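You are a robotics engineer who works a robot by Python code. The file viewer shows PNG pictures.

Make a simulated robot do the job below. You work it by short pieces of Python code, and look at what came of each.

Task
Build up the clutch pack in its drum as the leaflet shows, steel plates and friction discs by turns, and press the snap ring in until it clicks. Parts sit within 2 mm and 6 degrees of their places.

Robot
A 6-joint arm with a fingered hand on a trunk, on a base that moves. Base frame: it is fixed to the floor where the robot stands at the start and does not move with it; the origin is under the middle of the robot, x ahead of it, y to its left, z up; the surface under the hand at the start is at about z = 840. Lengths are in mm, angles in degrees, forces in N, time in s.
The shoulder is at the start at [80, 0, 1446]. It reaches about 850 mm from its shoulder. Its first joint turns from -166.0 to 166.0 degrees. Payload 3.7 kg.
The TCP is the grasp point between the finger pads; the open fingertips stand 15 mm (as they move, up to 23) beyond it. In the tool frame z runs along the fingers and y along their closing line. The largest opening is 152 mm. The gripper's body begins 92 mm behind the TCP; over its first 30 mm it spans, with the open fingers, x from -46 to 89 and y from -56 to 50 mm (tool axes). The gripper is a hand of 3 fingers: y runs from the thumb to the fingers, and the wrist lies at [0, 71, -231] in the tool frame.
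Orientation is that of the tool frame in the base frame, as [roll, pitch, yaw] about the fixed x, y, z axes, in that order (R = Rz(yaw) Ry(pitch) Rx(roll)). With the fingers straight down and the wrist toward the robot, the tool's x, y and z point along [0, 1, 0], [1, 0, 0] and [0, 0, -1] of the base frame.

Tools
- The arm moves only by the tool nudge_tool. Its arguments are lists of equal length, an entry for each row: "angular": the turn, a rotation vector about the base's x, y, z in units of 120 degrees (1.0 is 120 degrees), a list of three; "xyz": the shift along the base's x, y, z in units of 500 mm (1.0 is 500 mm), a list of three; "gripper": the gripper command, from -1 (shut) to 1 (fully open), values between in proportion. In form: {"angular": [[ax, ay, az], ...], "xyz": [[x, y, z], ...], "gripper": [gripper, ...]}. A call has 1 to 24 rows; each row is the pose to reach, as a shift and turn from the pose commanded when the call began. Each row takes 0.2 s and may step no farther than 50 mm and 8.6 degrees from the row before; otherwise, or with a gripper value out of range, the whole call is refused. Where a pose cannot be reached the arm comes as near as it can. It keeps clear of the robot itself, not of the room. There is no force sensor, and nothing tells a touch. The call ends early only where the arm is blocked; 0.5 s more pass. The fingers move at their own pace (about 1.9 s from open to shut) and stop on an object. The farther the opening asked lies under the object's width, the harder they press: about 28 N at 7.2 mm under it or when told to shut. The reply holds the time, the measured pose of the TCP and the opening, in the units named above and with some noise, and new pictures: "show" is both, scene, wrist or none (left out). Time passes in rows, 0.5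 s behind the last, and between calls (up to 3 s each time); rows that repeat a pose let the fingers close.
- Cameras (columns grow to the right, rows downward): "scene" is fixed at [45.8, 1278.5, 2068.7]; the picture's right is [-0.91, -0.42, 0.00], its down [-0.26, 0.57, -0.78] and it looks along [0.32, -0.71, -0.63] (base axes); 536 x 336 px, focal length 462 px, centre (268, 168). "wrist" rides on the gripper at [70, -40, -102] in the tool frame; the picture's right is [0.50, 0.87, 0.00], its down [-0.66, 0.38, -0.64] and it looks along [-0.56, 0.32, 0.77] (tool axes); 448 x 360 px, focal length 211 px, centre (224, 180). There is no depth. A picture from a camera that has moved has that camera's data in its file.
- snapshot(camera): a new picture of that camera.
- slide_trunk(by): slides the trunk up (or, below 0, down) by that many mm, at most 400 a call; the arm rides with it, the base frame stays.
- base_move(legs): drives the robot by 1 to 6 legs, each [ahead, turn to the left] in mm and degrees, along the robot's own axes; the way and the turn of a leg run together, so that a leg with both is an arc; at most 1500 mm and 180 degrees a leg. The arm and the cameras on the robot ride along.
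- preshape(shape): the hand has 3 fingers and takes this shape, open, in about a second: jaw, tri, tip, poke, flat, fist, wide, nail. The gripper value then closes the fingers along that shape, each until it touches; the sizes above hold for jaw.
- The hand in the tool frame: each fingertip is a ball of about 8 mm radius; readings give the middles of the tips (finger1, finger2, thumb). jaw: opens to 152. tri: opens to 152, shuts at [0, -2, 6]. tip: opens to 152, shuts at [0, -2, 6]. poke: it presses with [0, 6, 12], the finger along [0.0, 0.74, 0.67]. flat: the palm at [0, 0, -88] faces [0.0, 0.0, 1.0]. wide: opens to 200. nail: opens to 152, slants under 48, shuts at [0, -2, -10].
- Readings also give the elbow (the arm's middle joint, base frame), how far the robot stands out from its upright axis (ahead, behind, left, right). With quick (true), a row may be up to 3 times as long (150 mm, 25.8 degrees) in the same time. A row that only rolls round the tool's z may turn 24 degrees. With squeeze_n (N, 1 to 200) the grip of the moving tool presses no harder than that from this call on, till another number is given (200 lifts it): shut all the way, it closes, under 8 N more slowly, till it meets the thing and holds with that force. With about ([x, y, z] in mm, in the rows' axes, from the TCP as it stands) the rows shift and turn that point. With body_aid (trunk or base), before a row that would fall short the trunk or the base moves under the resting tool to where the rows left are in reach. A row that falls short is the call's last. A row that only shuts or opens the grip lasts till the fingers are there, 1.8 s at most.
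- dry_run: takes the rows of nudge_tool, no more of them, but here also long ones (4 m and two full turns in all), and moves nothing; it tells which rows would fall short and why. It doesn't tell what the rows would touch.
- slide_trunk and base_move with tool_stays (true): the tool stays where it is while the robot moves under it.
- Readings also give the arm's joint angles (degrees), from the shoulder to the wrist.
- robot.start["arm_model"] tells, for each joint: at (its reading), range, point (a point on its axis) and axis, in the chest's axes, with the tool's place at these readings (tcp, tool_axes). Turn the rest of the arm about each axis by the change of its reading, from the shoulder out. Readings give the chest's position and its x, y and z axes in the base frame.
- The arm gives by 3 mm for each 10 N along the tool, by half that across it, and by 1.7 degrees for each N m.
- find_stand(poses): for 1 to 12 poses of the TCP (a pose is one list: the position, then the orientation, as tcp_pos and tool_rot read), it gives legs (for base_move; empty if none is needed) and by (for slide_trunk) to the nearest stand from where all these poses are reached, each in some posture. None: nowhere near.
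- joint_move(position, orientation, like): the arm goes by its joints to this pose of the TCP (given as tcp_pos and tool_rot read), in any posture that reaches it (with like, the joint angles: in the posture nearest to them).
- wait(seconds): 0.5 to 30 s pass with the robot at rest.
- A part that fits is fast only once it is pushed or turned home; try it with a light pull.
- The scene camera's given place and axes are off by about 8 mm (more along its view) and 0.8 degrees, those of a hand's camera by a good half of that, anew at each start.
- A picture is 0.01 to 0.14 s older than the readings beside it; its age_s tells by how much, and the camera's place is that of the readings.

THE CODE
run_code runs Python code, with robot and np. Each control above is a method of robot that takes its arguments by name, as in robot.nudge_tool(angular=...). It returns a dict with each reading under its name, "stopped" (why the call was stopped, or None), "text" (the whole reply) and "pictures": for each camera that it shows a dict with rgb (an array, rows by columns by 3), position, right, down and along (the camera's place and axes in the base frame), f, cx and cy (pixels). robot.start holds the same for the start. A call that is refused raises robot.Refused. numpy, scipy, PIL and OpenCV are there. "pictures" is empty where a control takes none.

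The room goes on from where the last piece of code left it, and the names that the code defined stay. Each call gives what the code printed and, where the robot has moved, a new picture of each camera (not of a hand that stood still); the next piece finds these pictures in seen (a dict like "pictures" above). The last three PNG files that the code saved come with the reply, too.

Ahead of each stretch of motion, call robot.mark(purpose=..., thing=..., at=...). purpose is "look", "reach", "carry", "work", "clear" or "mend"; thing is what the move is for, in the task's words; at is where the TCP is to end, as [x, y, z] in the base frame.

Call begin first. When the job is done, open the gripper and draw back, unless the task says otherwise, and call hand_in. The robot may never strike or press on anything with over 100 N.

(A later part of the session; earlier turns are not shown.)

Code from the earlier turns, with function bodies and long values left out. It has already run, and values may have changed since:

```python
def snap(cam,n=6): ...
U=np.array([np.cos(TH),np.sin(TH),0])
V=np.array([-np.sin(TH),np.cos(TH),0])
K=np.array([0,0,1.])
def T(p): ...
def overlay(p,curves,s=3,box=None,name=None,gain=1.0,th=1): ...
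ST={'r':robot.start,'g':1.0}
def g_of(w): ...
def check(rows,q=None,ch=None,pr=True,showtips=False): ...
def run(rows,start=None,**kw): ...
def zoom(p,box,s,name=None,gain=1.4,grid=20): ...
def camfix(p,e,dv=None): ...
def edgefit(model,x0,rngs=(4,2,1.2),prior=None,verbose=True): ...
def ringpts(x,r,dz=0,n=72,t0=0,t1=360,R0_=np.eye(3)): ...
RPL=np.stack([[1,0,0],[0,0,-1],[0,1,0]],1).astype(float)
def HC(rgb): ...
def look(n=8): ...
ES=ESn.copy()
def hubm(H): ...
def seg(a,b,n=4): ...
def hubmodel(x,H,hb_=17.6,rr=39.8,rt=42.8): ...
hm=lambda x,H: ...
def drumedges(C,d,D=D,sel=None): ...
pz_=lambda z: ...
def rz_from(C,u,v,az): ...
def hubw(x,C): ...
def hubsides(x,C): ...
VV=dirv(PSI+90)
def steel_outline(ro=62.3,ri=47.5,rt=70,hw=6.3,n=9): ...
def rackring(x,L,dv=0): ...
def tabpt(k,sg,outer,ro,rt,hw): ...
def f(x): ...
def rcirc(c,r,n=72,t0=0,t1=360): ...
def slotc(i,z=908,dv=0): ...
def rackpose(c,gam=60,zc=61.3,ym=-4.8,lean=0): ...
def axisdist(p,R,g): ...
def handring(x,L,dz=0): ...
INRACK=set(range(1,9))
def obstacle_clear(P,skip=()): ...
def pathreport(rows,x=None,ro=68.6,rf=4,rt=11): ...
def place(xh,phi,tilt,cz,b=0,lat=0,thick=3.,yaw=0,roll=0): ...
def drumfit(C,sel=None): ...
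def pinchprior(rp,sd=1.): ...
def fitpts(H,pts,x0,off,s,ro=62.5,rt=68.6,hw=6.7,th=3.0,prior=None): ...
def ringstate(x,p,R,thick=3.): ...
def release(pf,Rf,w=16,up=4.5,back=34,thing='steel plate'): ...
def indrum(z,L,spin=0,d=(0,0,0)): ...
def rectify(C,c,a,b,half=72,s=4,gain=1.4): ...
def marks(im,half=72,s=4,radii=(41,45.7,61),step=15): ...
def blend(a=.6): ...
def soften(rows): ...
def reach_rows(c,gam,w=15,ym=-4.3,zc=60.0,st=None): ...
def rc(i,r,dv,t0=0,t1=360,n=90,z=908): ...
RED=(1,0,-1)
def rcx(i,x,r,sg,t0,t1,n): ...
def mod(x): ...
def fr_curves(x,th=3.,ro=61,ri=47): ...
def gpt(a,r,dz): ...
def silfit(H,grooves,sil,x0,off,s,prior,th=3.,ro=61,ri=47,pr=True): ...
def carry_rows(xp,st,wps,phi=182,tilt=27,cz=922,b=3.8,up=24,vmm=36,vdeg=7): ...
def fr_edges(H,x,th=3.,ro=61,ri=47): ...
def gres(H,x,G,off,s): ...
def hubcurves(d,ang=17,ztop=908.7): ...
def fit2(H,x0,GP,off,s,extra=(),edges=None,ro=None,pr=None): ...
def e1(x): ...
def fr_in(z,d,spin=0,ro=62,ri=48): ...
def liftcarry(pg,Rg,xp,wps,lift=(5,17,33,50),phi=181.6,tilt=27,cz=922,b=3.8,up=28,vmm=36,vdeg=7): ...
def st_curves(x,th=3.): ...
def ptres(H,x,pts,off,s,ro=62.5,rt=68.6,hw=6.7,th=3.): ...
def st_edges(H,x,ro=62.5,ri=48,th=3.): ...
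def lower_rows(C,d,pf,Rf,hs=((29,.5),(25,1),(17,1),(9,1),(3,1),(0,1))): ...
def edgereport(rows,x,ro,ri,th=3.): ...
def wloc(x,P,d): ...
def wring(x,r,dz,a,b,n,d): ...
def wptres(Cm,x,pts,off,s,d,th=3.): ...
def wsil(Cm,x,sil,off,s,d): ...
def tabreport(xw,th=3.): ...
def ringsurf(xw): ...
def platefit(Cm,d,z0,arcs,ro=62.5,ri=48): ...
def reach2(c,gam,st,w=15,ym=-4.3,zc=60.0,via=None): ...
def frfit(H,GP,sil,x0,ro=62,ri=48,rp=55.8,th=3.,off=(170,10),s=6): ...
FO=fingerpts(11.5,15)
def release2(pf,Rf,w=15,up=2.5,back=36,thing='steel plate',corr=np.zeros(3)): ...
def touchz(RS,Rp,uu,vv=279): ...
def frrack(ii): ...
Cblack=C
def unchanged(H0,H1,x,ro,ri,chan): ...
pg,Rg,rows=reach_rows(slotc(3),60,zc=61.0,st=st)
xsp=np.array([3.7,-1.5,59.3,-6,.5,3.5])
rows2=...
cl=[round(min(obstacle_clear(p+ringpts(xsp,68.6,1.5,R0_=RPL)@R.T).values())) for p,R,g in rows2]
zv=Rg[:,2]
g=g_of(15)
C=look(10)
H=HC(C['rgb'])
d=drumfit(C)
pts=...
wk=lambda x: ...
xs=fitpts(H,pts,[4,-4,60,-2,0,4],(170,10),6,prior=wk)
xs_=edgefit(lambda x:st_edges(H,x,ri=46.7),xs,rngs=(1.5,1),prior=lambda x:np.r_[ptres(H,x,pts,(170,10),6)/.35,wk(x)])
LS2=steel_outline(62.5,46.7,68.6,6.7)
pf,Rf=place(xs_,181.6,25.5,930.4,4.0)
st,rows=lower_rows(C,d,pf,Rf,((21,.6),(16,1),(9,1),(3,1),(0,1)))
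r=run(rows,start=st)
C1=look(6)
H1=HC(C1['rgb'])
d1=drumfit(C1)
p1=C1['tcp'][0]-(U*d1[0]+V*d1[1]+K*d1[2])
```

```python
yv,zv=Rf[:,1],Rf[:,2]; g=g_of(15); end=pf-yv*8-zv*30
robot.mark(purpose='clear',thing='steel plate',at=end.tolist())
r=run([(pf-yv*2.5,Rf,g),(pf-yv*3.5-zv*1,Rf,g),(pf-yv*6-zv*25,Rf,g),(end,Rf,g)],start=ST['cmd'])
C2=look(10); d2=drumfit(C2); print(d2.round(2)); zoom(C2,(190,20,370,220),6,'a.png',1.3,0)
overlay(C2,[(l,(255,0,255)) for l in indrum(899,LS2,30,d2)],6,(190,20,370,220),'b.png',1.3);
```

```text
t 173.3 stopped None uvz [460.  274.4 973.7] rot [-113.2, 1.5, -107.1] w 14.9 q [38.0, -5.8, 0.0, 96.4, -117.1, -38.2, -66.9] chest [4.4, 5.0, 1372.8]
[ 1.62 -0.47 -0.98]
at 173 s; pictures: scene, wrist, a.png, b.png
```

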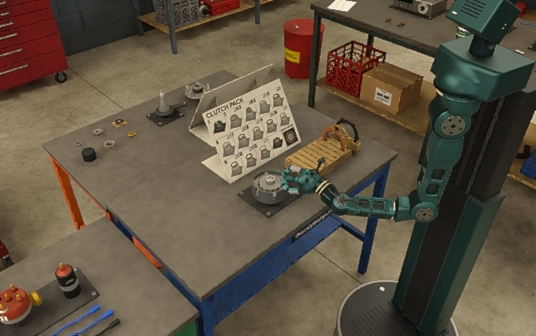

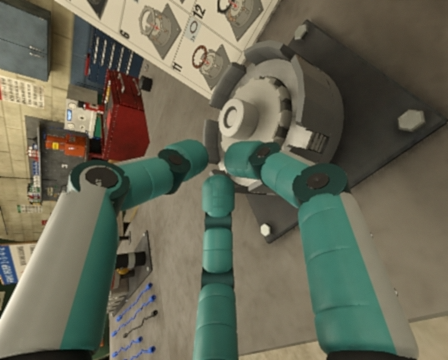

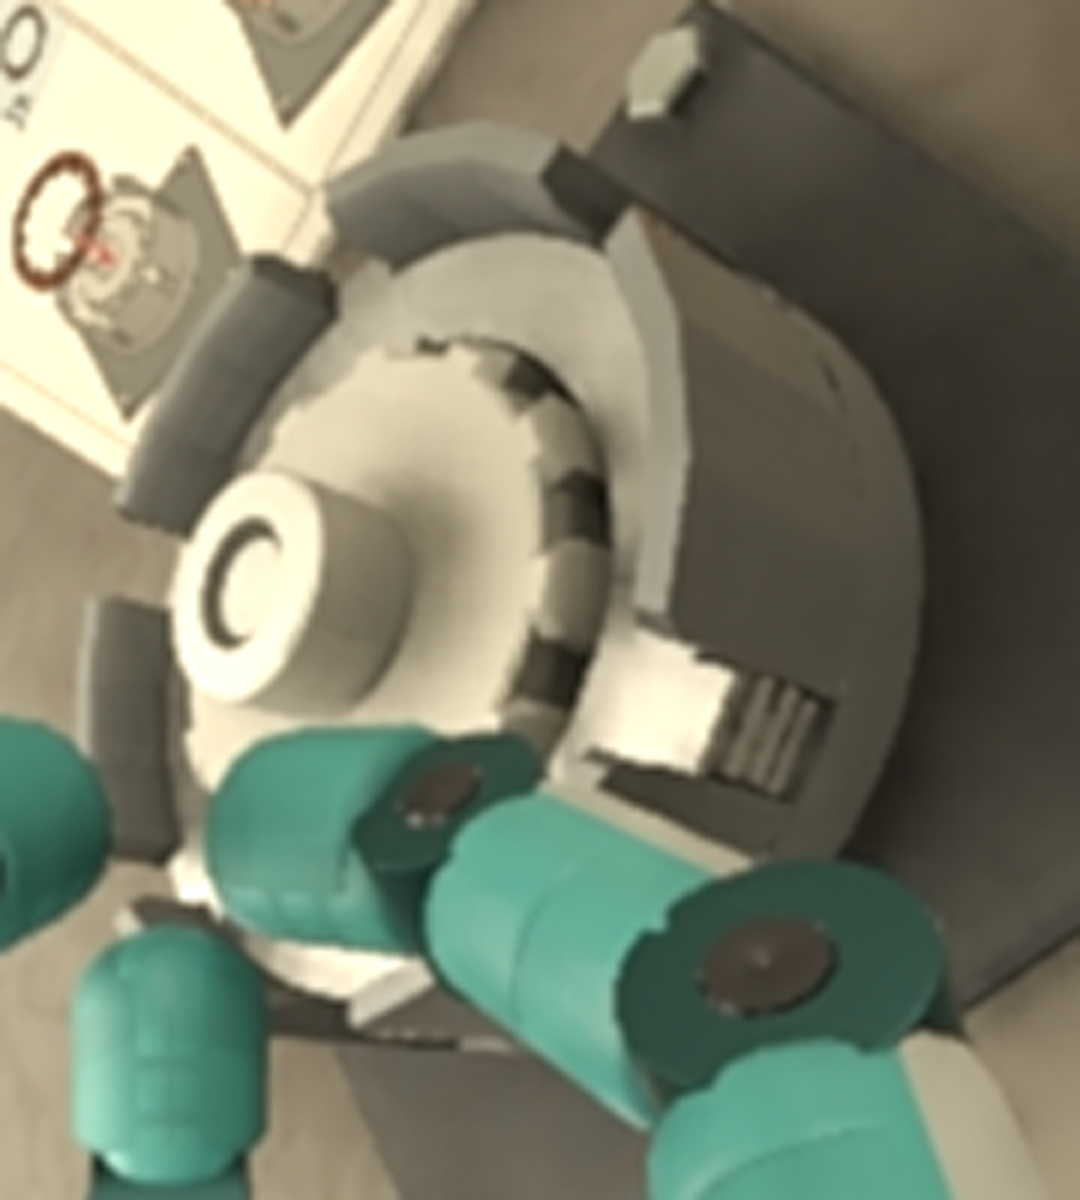

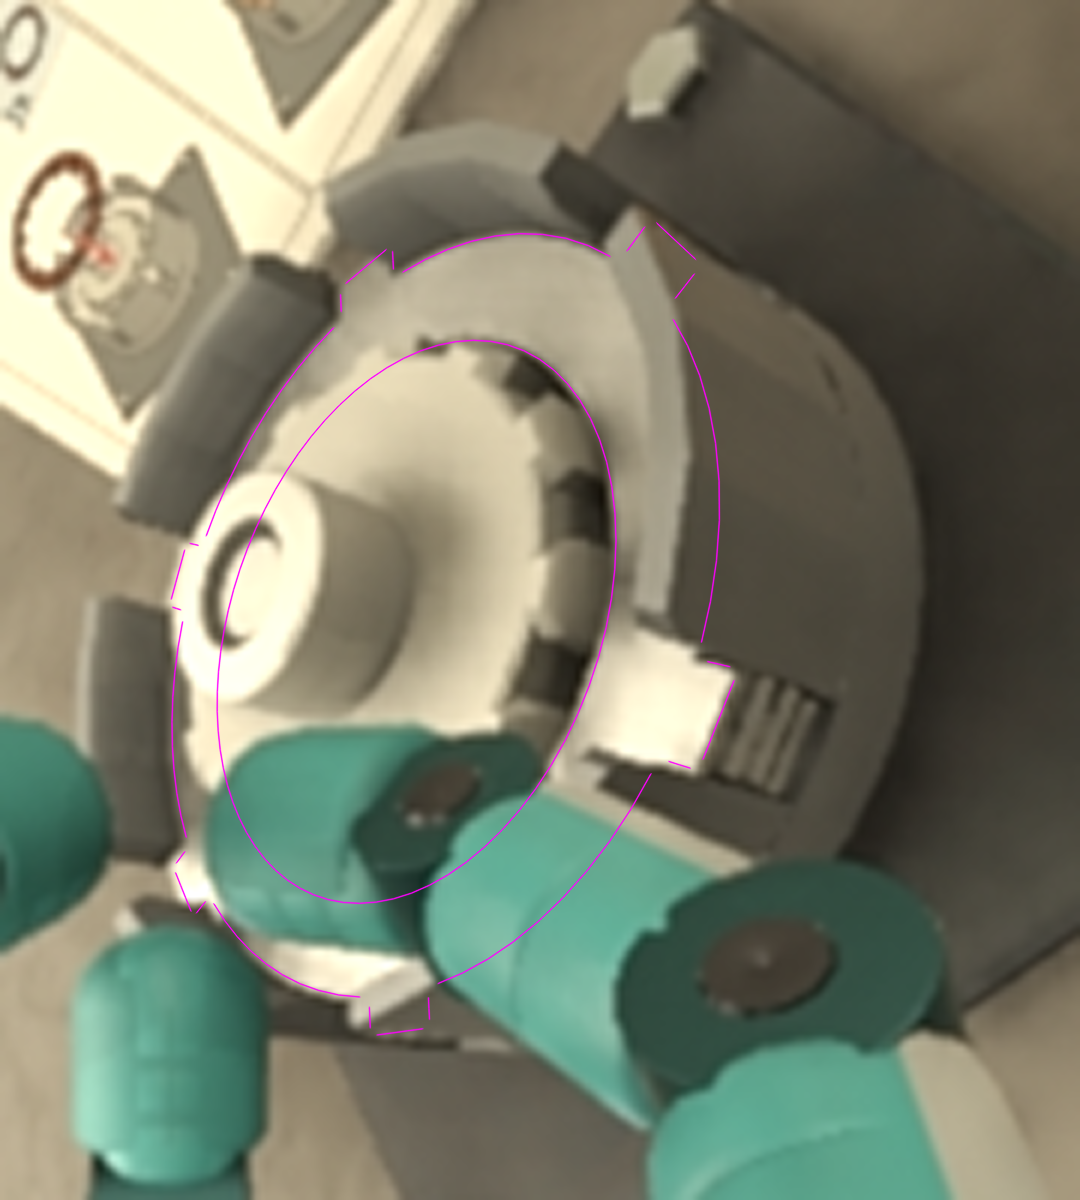

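```python
st=blend(); pg,Rg,rows=reach_rows(slotc(7),67.5,zc=60.0,st=st)
cl=[round(min(obstacle_clear(p+FO@R.T,skip=(7,)).values())) for p,R,g in rows]; print(cl); o=check(rows,pr=False); print(max(e for q,e in o),o[-1][0].round(0),np.abs(np.diff([q for q,e in o],axis=0)).max(0).round(0))
assert min(cl)>6
robot.mark(purpose='reach',thing='friction disc',at=pg.tolist()); r=run(rows,start=st)
C=look(10); print(T(C['tcp'][0]),T(rows[-1][0])); Cblack2=C
overlay(C,frrack((7,8)),5,(0,0,290,200),'a.png',1.3); zoom(C,(0,0,290,200),5,'b.png',1.5,0);
```

```text
[39, 47, 59, 77, 76, 76, 75, 74, 71, 65, 56, 32, 17, 13]
1.0579223535458788e-11 [105.  -3. 100. -29. -28. -75.] [ 9.  4.  4. 17.  4. 11.]
t 176.4 stopped None uvz [ 482.  -108.3  938.2] rot [-179.8, 67.6, 159.6] w 15.9 q [105.1, -3.2, 0.0, 99.9, -28.9, -27.0, -74.8] chest [4.0, 4.8, 1372.8]
[ 482.04518124 -108.6914976   938.1409774 ] [ 482.51489637 -108.43509157  939.38004145]
at 176 s; pictures: scene, wrist, a.png, b.png
```

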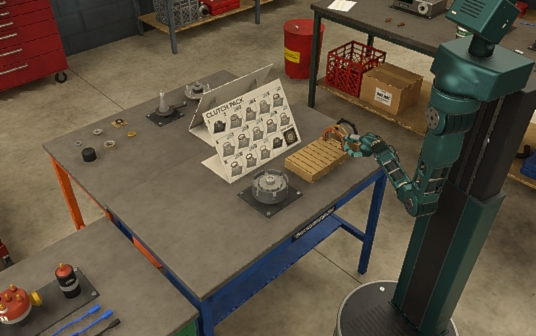

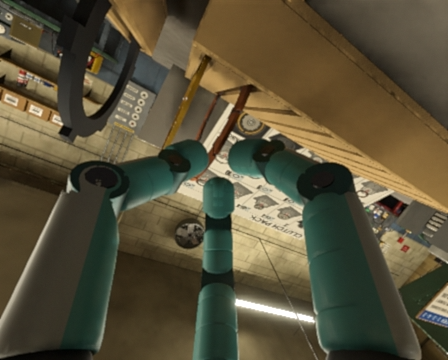

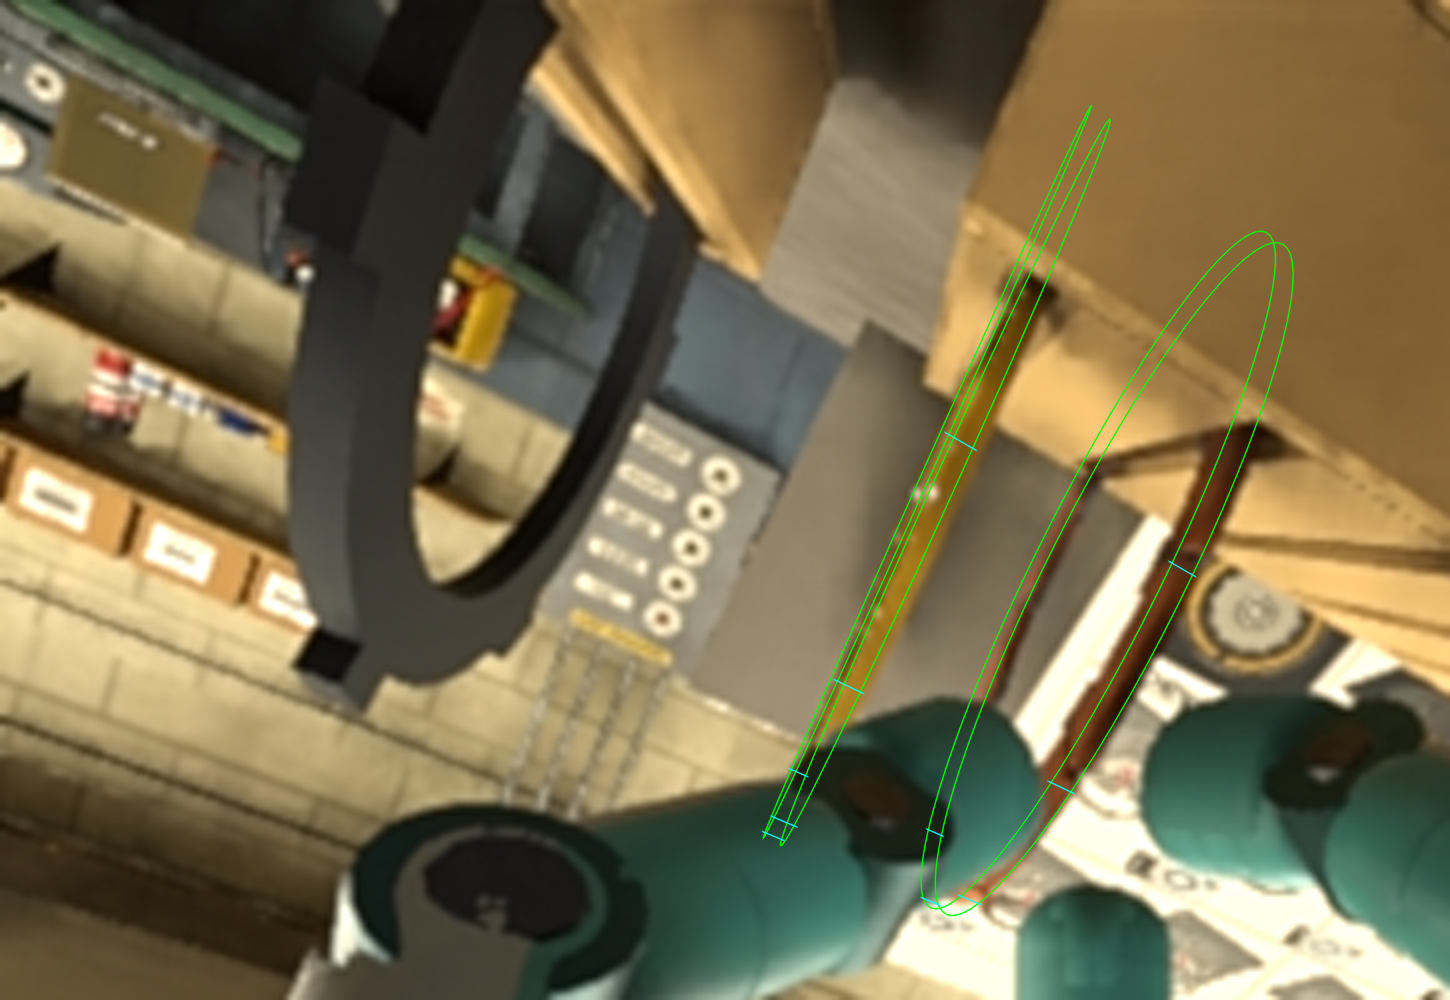

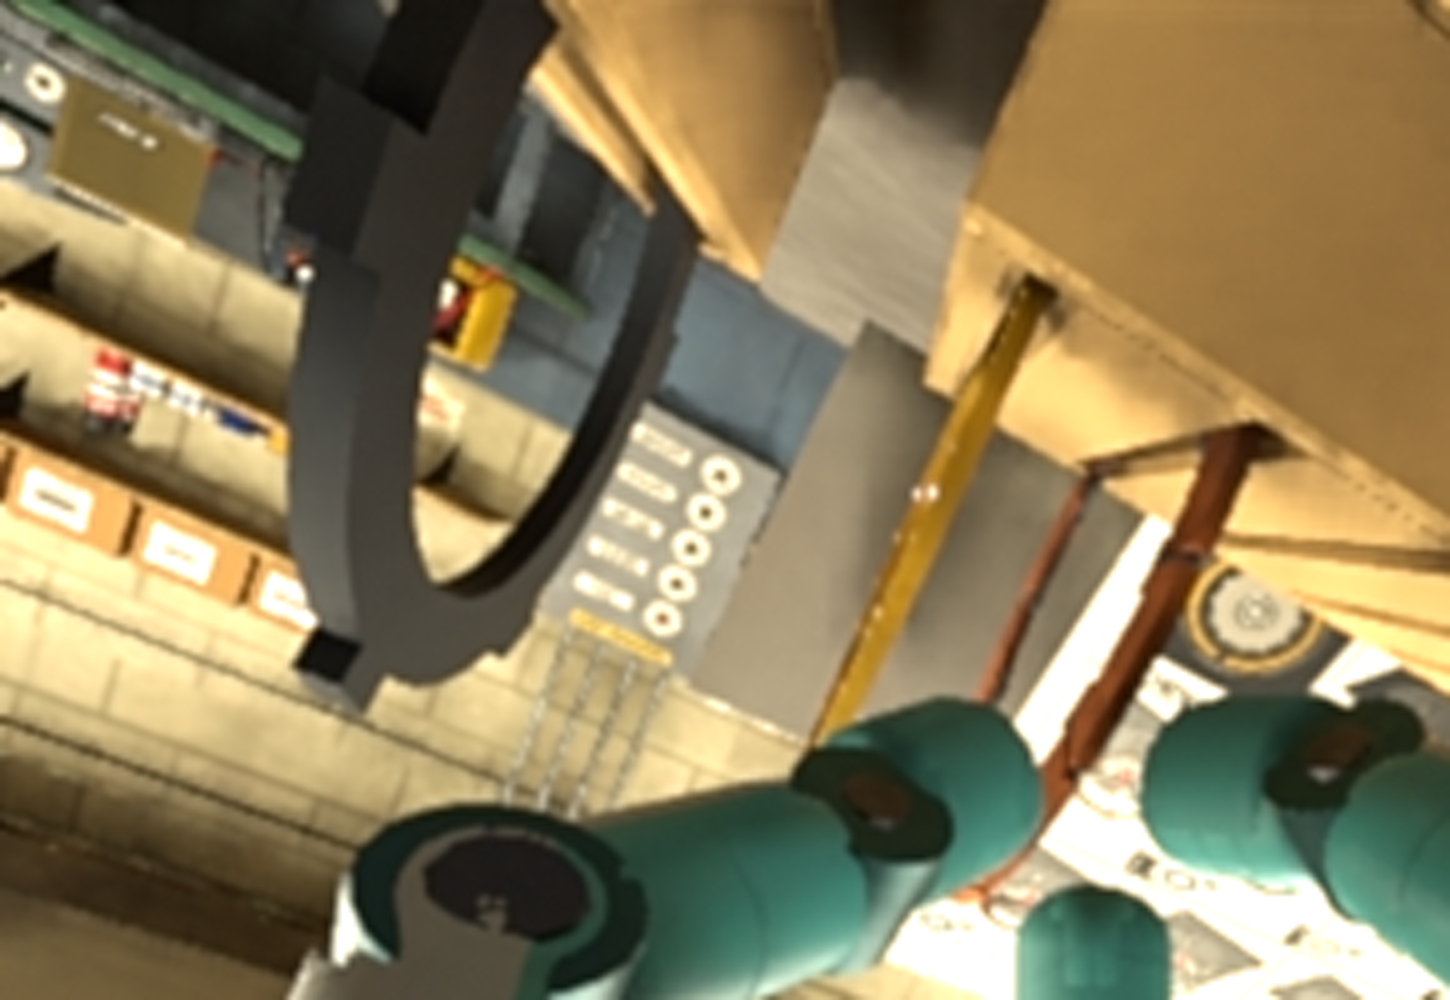

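```python
INRACK.discard(7)
xfp=np.array([4.2,-1.5,59.3,-6,.3,4])
pf,Rf,rows2=liftcarry(pg,Rg,xfp,[((502,-75,1001),.04),((498,30,1008),.28),((486,205,1004),.82)],lift=(5,17,35,56),phi=182,tilt=23.5,cz=925.7,b=3.9,up=29,vmm=40)
cl=[round(min(obstacle_clear(p+ringpts(xfp,62,1.5,R0_=RPL)@R.T).values())) for p,R,g in rows2]; o=check(rows2,pr=False); print(cl,max(e for q,e in o),np.abs(np.diff([q for q,e in o],axis=0)).max(0).round(0))
cl2=[round(min(obstacle_clear(p+ringpts([12,3,57,-11,0,12],62,1.5,R0_=RPL)@R.T).values())) for p,R,g in rows2]; print(cl2)
assert min(cl[3:])>5 and min(cl2[3:-2])>3
st=blend(.3); st=(st[0]-VV*.5+K*1.0,st[1]); zv=Rg[:,2]; g=g_of(15)
robot.mark(purpose='reach',thing='friction disc',at=pg.tolist())
r=run([(pg-zv*d_,Rg,g) for d_ in (13,5,0)]+[(pg,Rg,-1)]*2,start=st)
if 2.5<r['gripper_width']<6.5:
    robot.mark(purpose='carry',thing='friction disc',at=pf.tolist()); r=run(rows2,start=ST['cmd'])
C=look(10); H=HC(C['rgb']); d=drumfit(C); print(d.round(2))
overlay(H,fr_curves(xfp,ro=62,ri=48),6,(170,10,330,220),'b.png',1.3); zoom(C,(170,10,330,220),6,'a.png',1.3,0);
```

```text
[0, 0, 0, 15, 26, 32, 37, 41, 44, 48, 52, 57, 61, 62, 50, 37, 21, 14, 12] 3.442277597996924e-12 [ 7.  3.  7. 12.  4.  7.]
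[0, 0, 0, 8, 19, 25, 29, 32, 35, 39, 43, 47, 51, 54, 40, 27, 11, 6, 4]
t 178.4 stopped None uvz [ 502.1 -107.9  930.2] rot [-179.9, 67.5, 159.4] w 4.8 q [103.1, -0.2, 0.0, 94.8, -34.7, -26.3, -68.5] chest [3.7, 4.9, 1372.8]
t 182.7 stopped None uvz [486.4 278.5 971.2] rot [-107.5, 1.9, -106.9] w 6.3 q [40.8, -1.3, 0.0, 86.1, -132.4, -42.0, -50.7] chest [3.8, 4.9, 1372.8]
[-0.23 -0.91 -0.46]
at 183 s; pictures: scene, wrist, b.png, a.png
```

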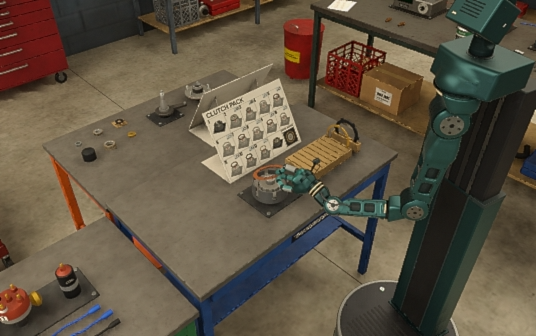

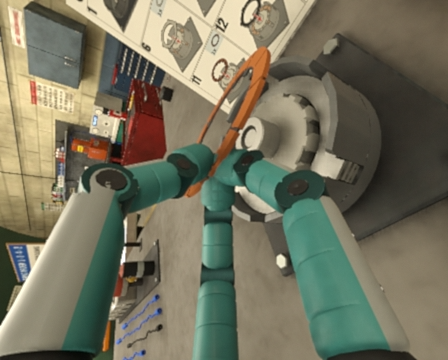

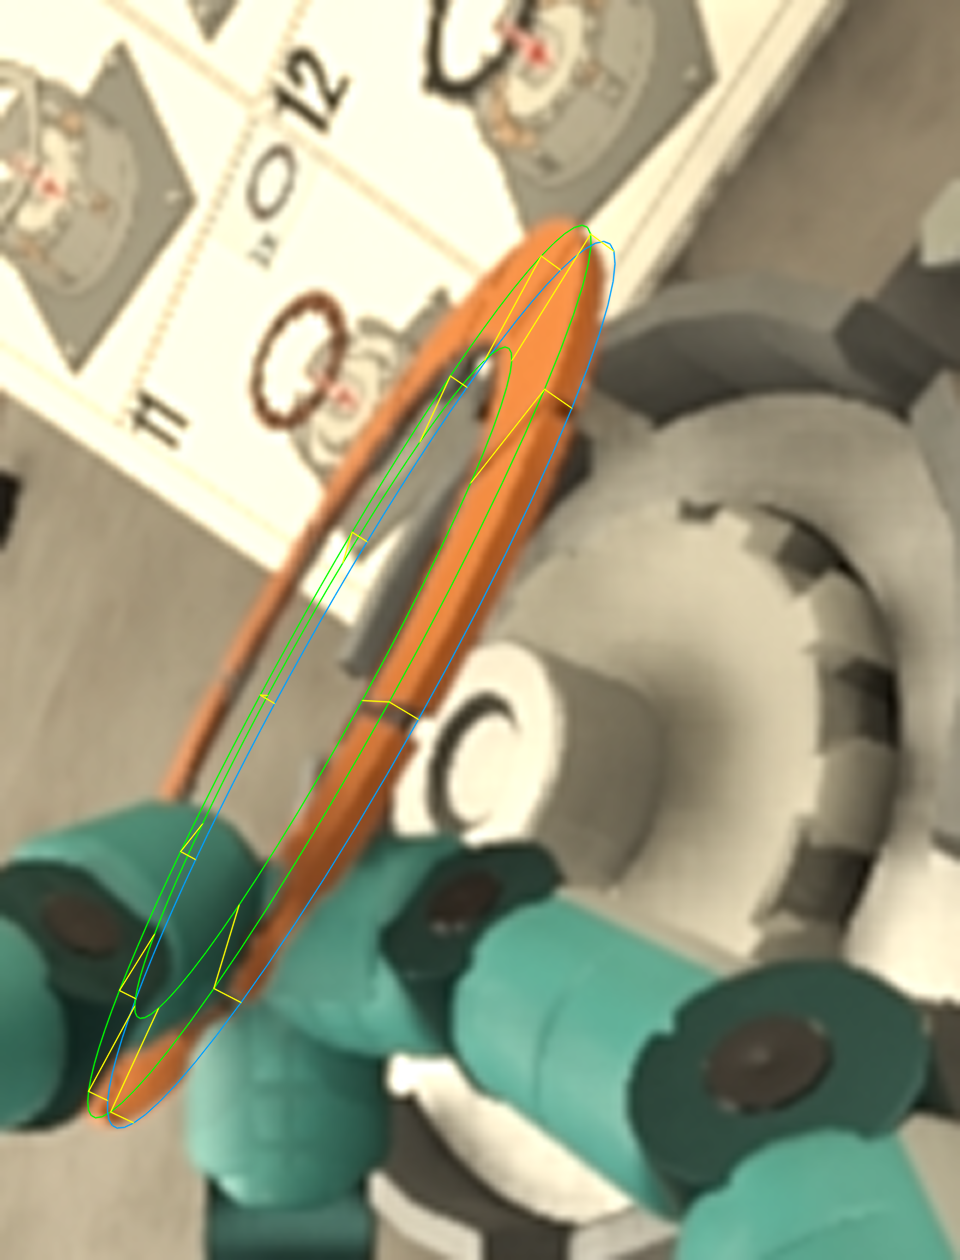

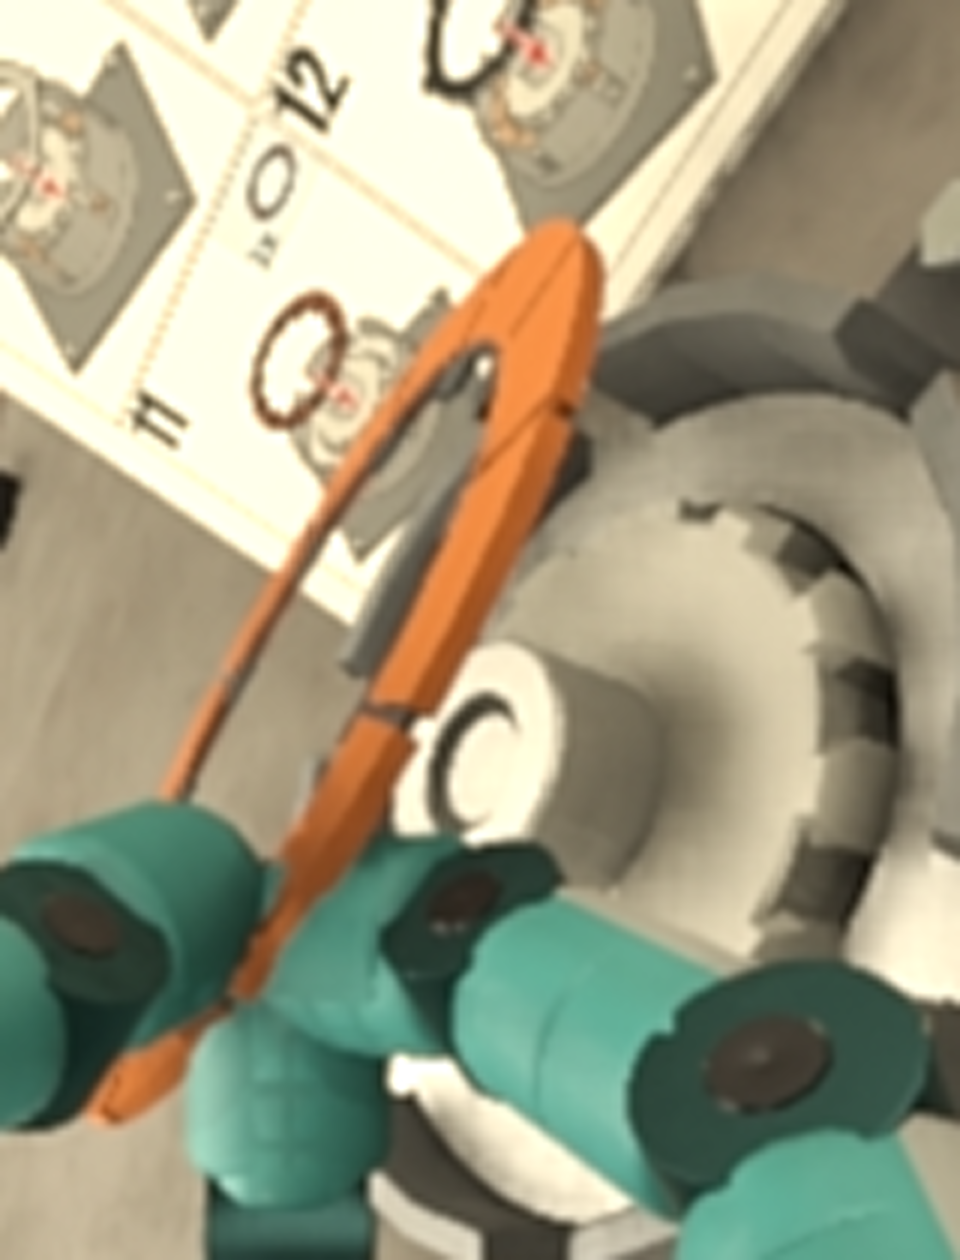

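```python
print(np.round(r['fingertips'],1))
GP=[(90,None,1.5,228,1003),(60,None,1.5,400,716),(30,None,1.5,563,408),(0,None,0.5,581,235)]
sil=[(1,0,-60,30,560,219),(1,0,-90,0,470,295),(1,0,-120,-30,345,460),(1,0,-130,-60,222,670),(1,3,0,60,603,285),(1,3,20,70,505,590),(1,3,90,170,108,1124)]
xf=frfit(H,GP,sil,[3,-5,60,-1,-2,3],ro=62,ri=48)
overlay(H,fr_curves(xf,ro=62,ri=48),6,(170,10,330,220),'b.png',1.3)
ringstate(xf,C['tcp'][0]-(U*d[0]+V*d[1]+K*d[2]),C['tcp'][1])
pf,Rf=place(xf,182,23.5,926,3.6); st,rows=lower_rows(C,d,pf,Rf,((25,.6),(20,1),(14,1),(8,1),(3,1),(0,1))); edgereport(rows,xf,62,43,2.3)
```

```text
[[  3.1   2.3   4.4]
 [ -3.7   2.4   2.7]
 [  0.7 -10.9   5. ]]
fit [ 3.56 -4.98 59.48 -2.03 -1.89  3.66] sd [0.09 0.07 0.18 0.05 0.07 0.26] n [41, 31, 5, 26, 11] mad 0.18
[ 0.8 -0.4  2.6  0.8 -0.2 -0.1  0.2  0.4]
centre [  6.    2.2 956.9] tilt 19.9 toward -5.6 y az 182.2
h0 27.0 dxy [1.3 2.2 0. ] turn 4.6
[484.8 279.  969.5] outer max r below rim None inner min r below hub top None finger 30.5
[484.3 278.1 964.5] outer max r below rim None inner min r below hub top None finger 26.2
[484.3 278.1 958.5] outer max r below rim 61.8 inner min r below hub top None finger 20.2
[484.3 278.1 952.5] outer max r below rim 62.6 inner min r below hub top None finger 14.2
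[484.3 278.1 947.5] outer max r below rim 62.9 inner min r below hub top None finger 9.2
[484.3 278.1 944.5] outer max r below rim 62.9 inner min r below hub top 42.7 finger 6.2
at 183 s; pictures: b.png
```

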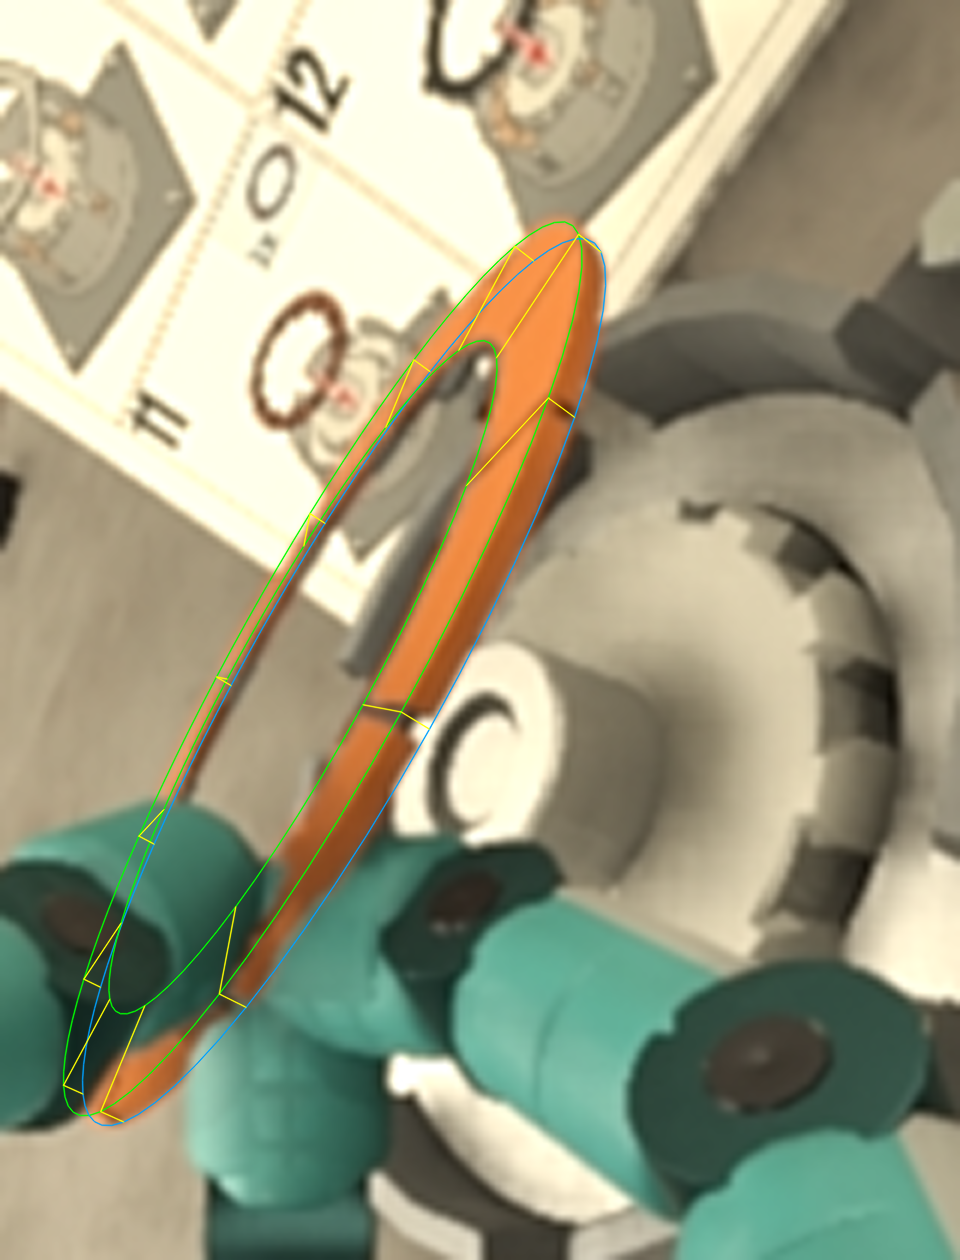

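```python
robot.mark(purpose='carry',thing='friction disc',at=pf.tolist()); r=run(rows,start=st)
C1=look(6); H1=HC(C1['rgb']); d1=drumfit(C1); p1=C1['tcp'][0]-(U*d1[0]+V*d1[1]+K*d1[2]); print(d1.round(2),T(p1-pf).round(1)); ringstate(xf,p1,C1['tcp'][1])
u_=unchanged(H,H1,xf,62,48,RED); print(u_,np.round(r['fingertips'],1))
overlay(H1,fr_curves(xf,ro=62,ri=48),5,(170,10,370,220),'c.png',1.3)
if abs(u_[1]-u_[0])<1.5 and np.linalg.norm(p1-pf)<2.2:
    r=release2(pf,Rf,up=3.5,back=30,thing='friction disc')
    C2=look(10); d2=drumfit(C2); print(d2.round(2)); zoom(C2,(190,20,370,220),6,'a.png',1.3,0)
    overlay(C2,fr_in(902.4,d2)+[(l,(255,0,255)) for l in indrum(899,LS2,30,d2)],6,(190,20,370,220),'b.png',1.3)
```

```text
t 184.2 stopped None uvz [483.4 276.2 944.8] rot [-111.3, -0.1, -105.9] w 6.3 q [41.8, -1.7, 0.0, 84.1, -132.5, -39.2, -50.7] chest [3.8, 4.9, 1372.8]
[ 0.2  -0.29 -1.25] [-0.7 -1.2  0.2]
centre [ 2.900e+00 -8.000e-01  9.264e+02] tilt 23.3 toward 1.8 y az 182.4
[np.float64(0.0), np.float64(-0.374999999731485)] [[  3.1   2.3   4.4]
 [ -3.7   2.4   2.7]
 [  0.7 -10.9   5. ]]
t 185.7 stopped None uvz [461.9 273.5 967.2] rot [-111.3, -0.1, -105.8] w 13.8 q [39.2, -5.7, 0.0, 93.8, -124.7, -37.7, -60.3] chest [3.6, 4.9, 1372.8]
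[ 0.08 -0.98 -1.24]
at 186 s; pictures: scene, wrist, c.png, a.png, b.png
```

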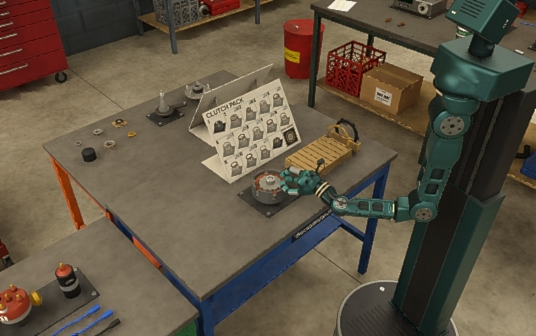

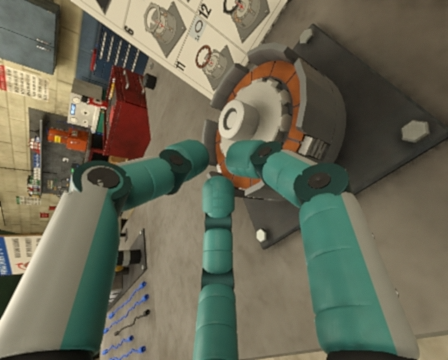

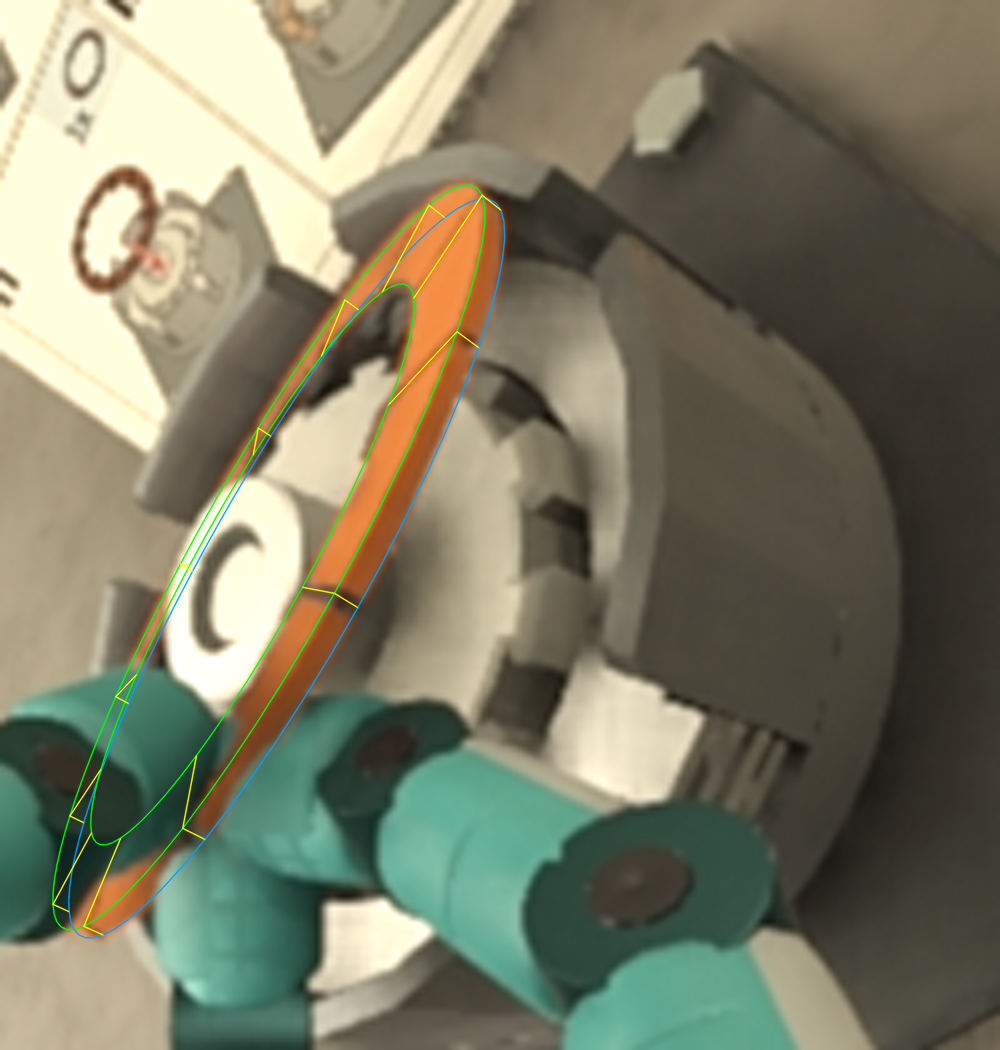

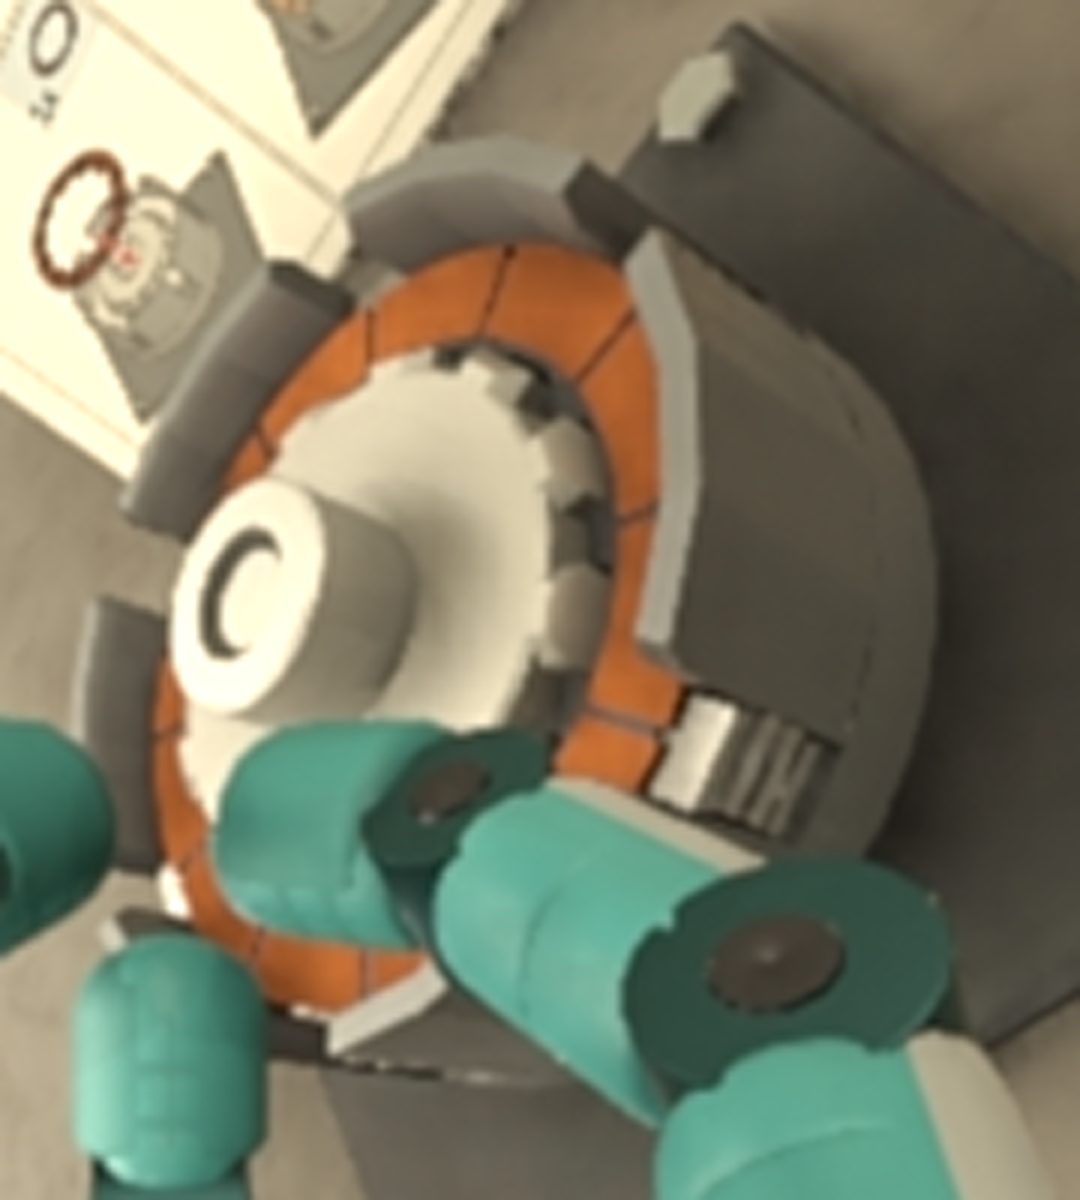

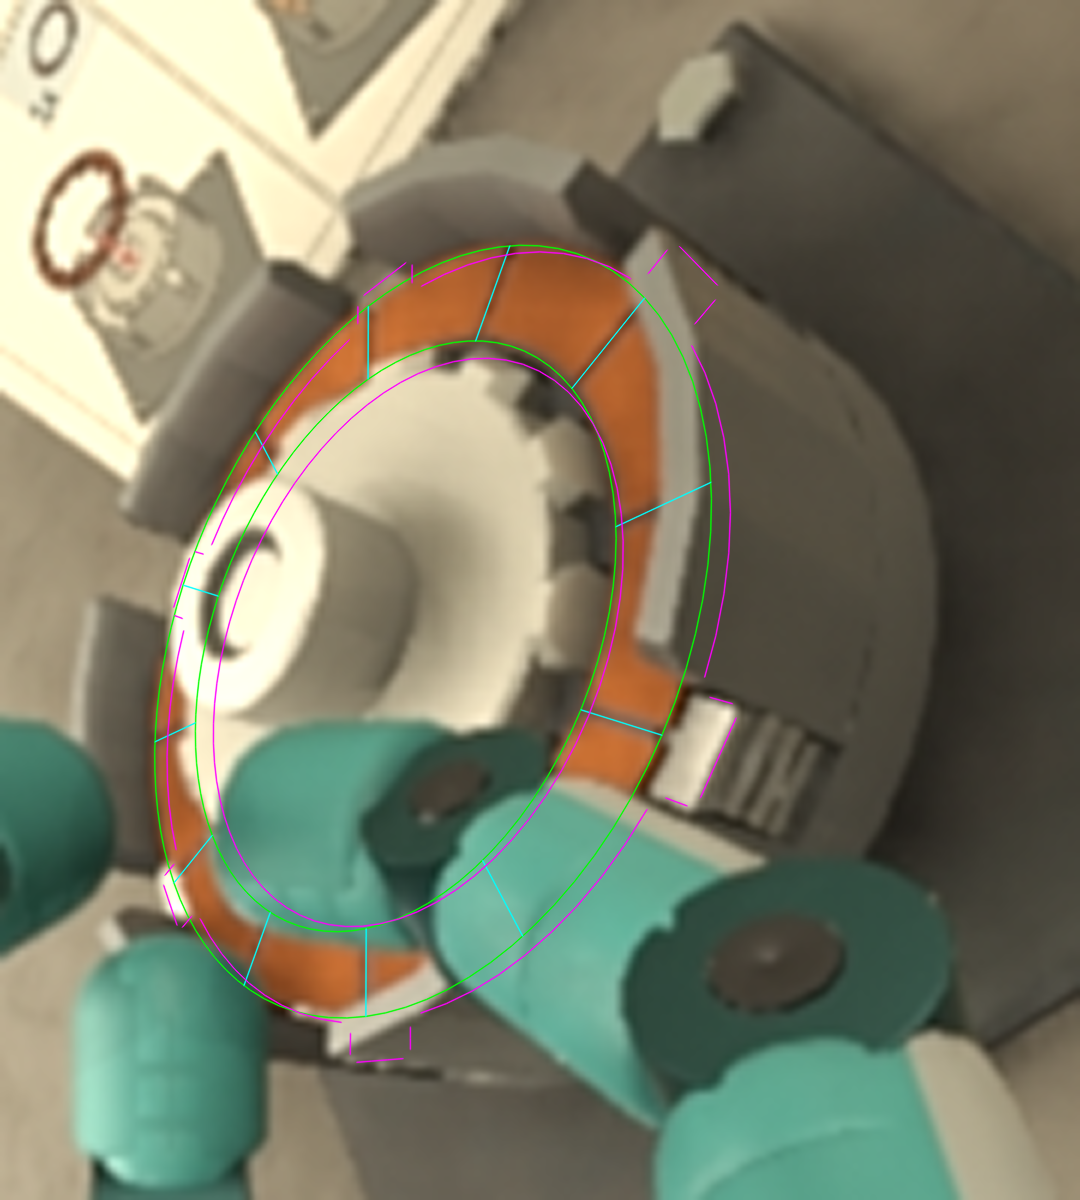

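```python
def gam(cam,g=.55):
    c=dict(cam); c['rgb']=255*(np.clip(np.asarray(cam['rgb'])/150,0,1))**g; return c
zoom(gam(Cblack2),(40,0,170,150),8,'a.png',1,0); zoom(gam(Cblack),(0,0,130,130),8,'b.png',1,0)
S=camfix(snap('scene',10),ES); zoom(S,(300,105,390,175),12,'c.png',1.5,0);
```

```text
at 186 s; pictures: a.png, b.png, c.png
```

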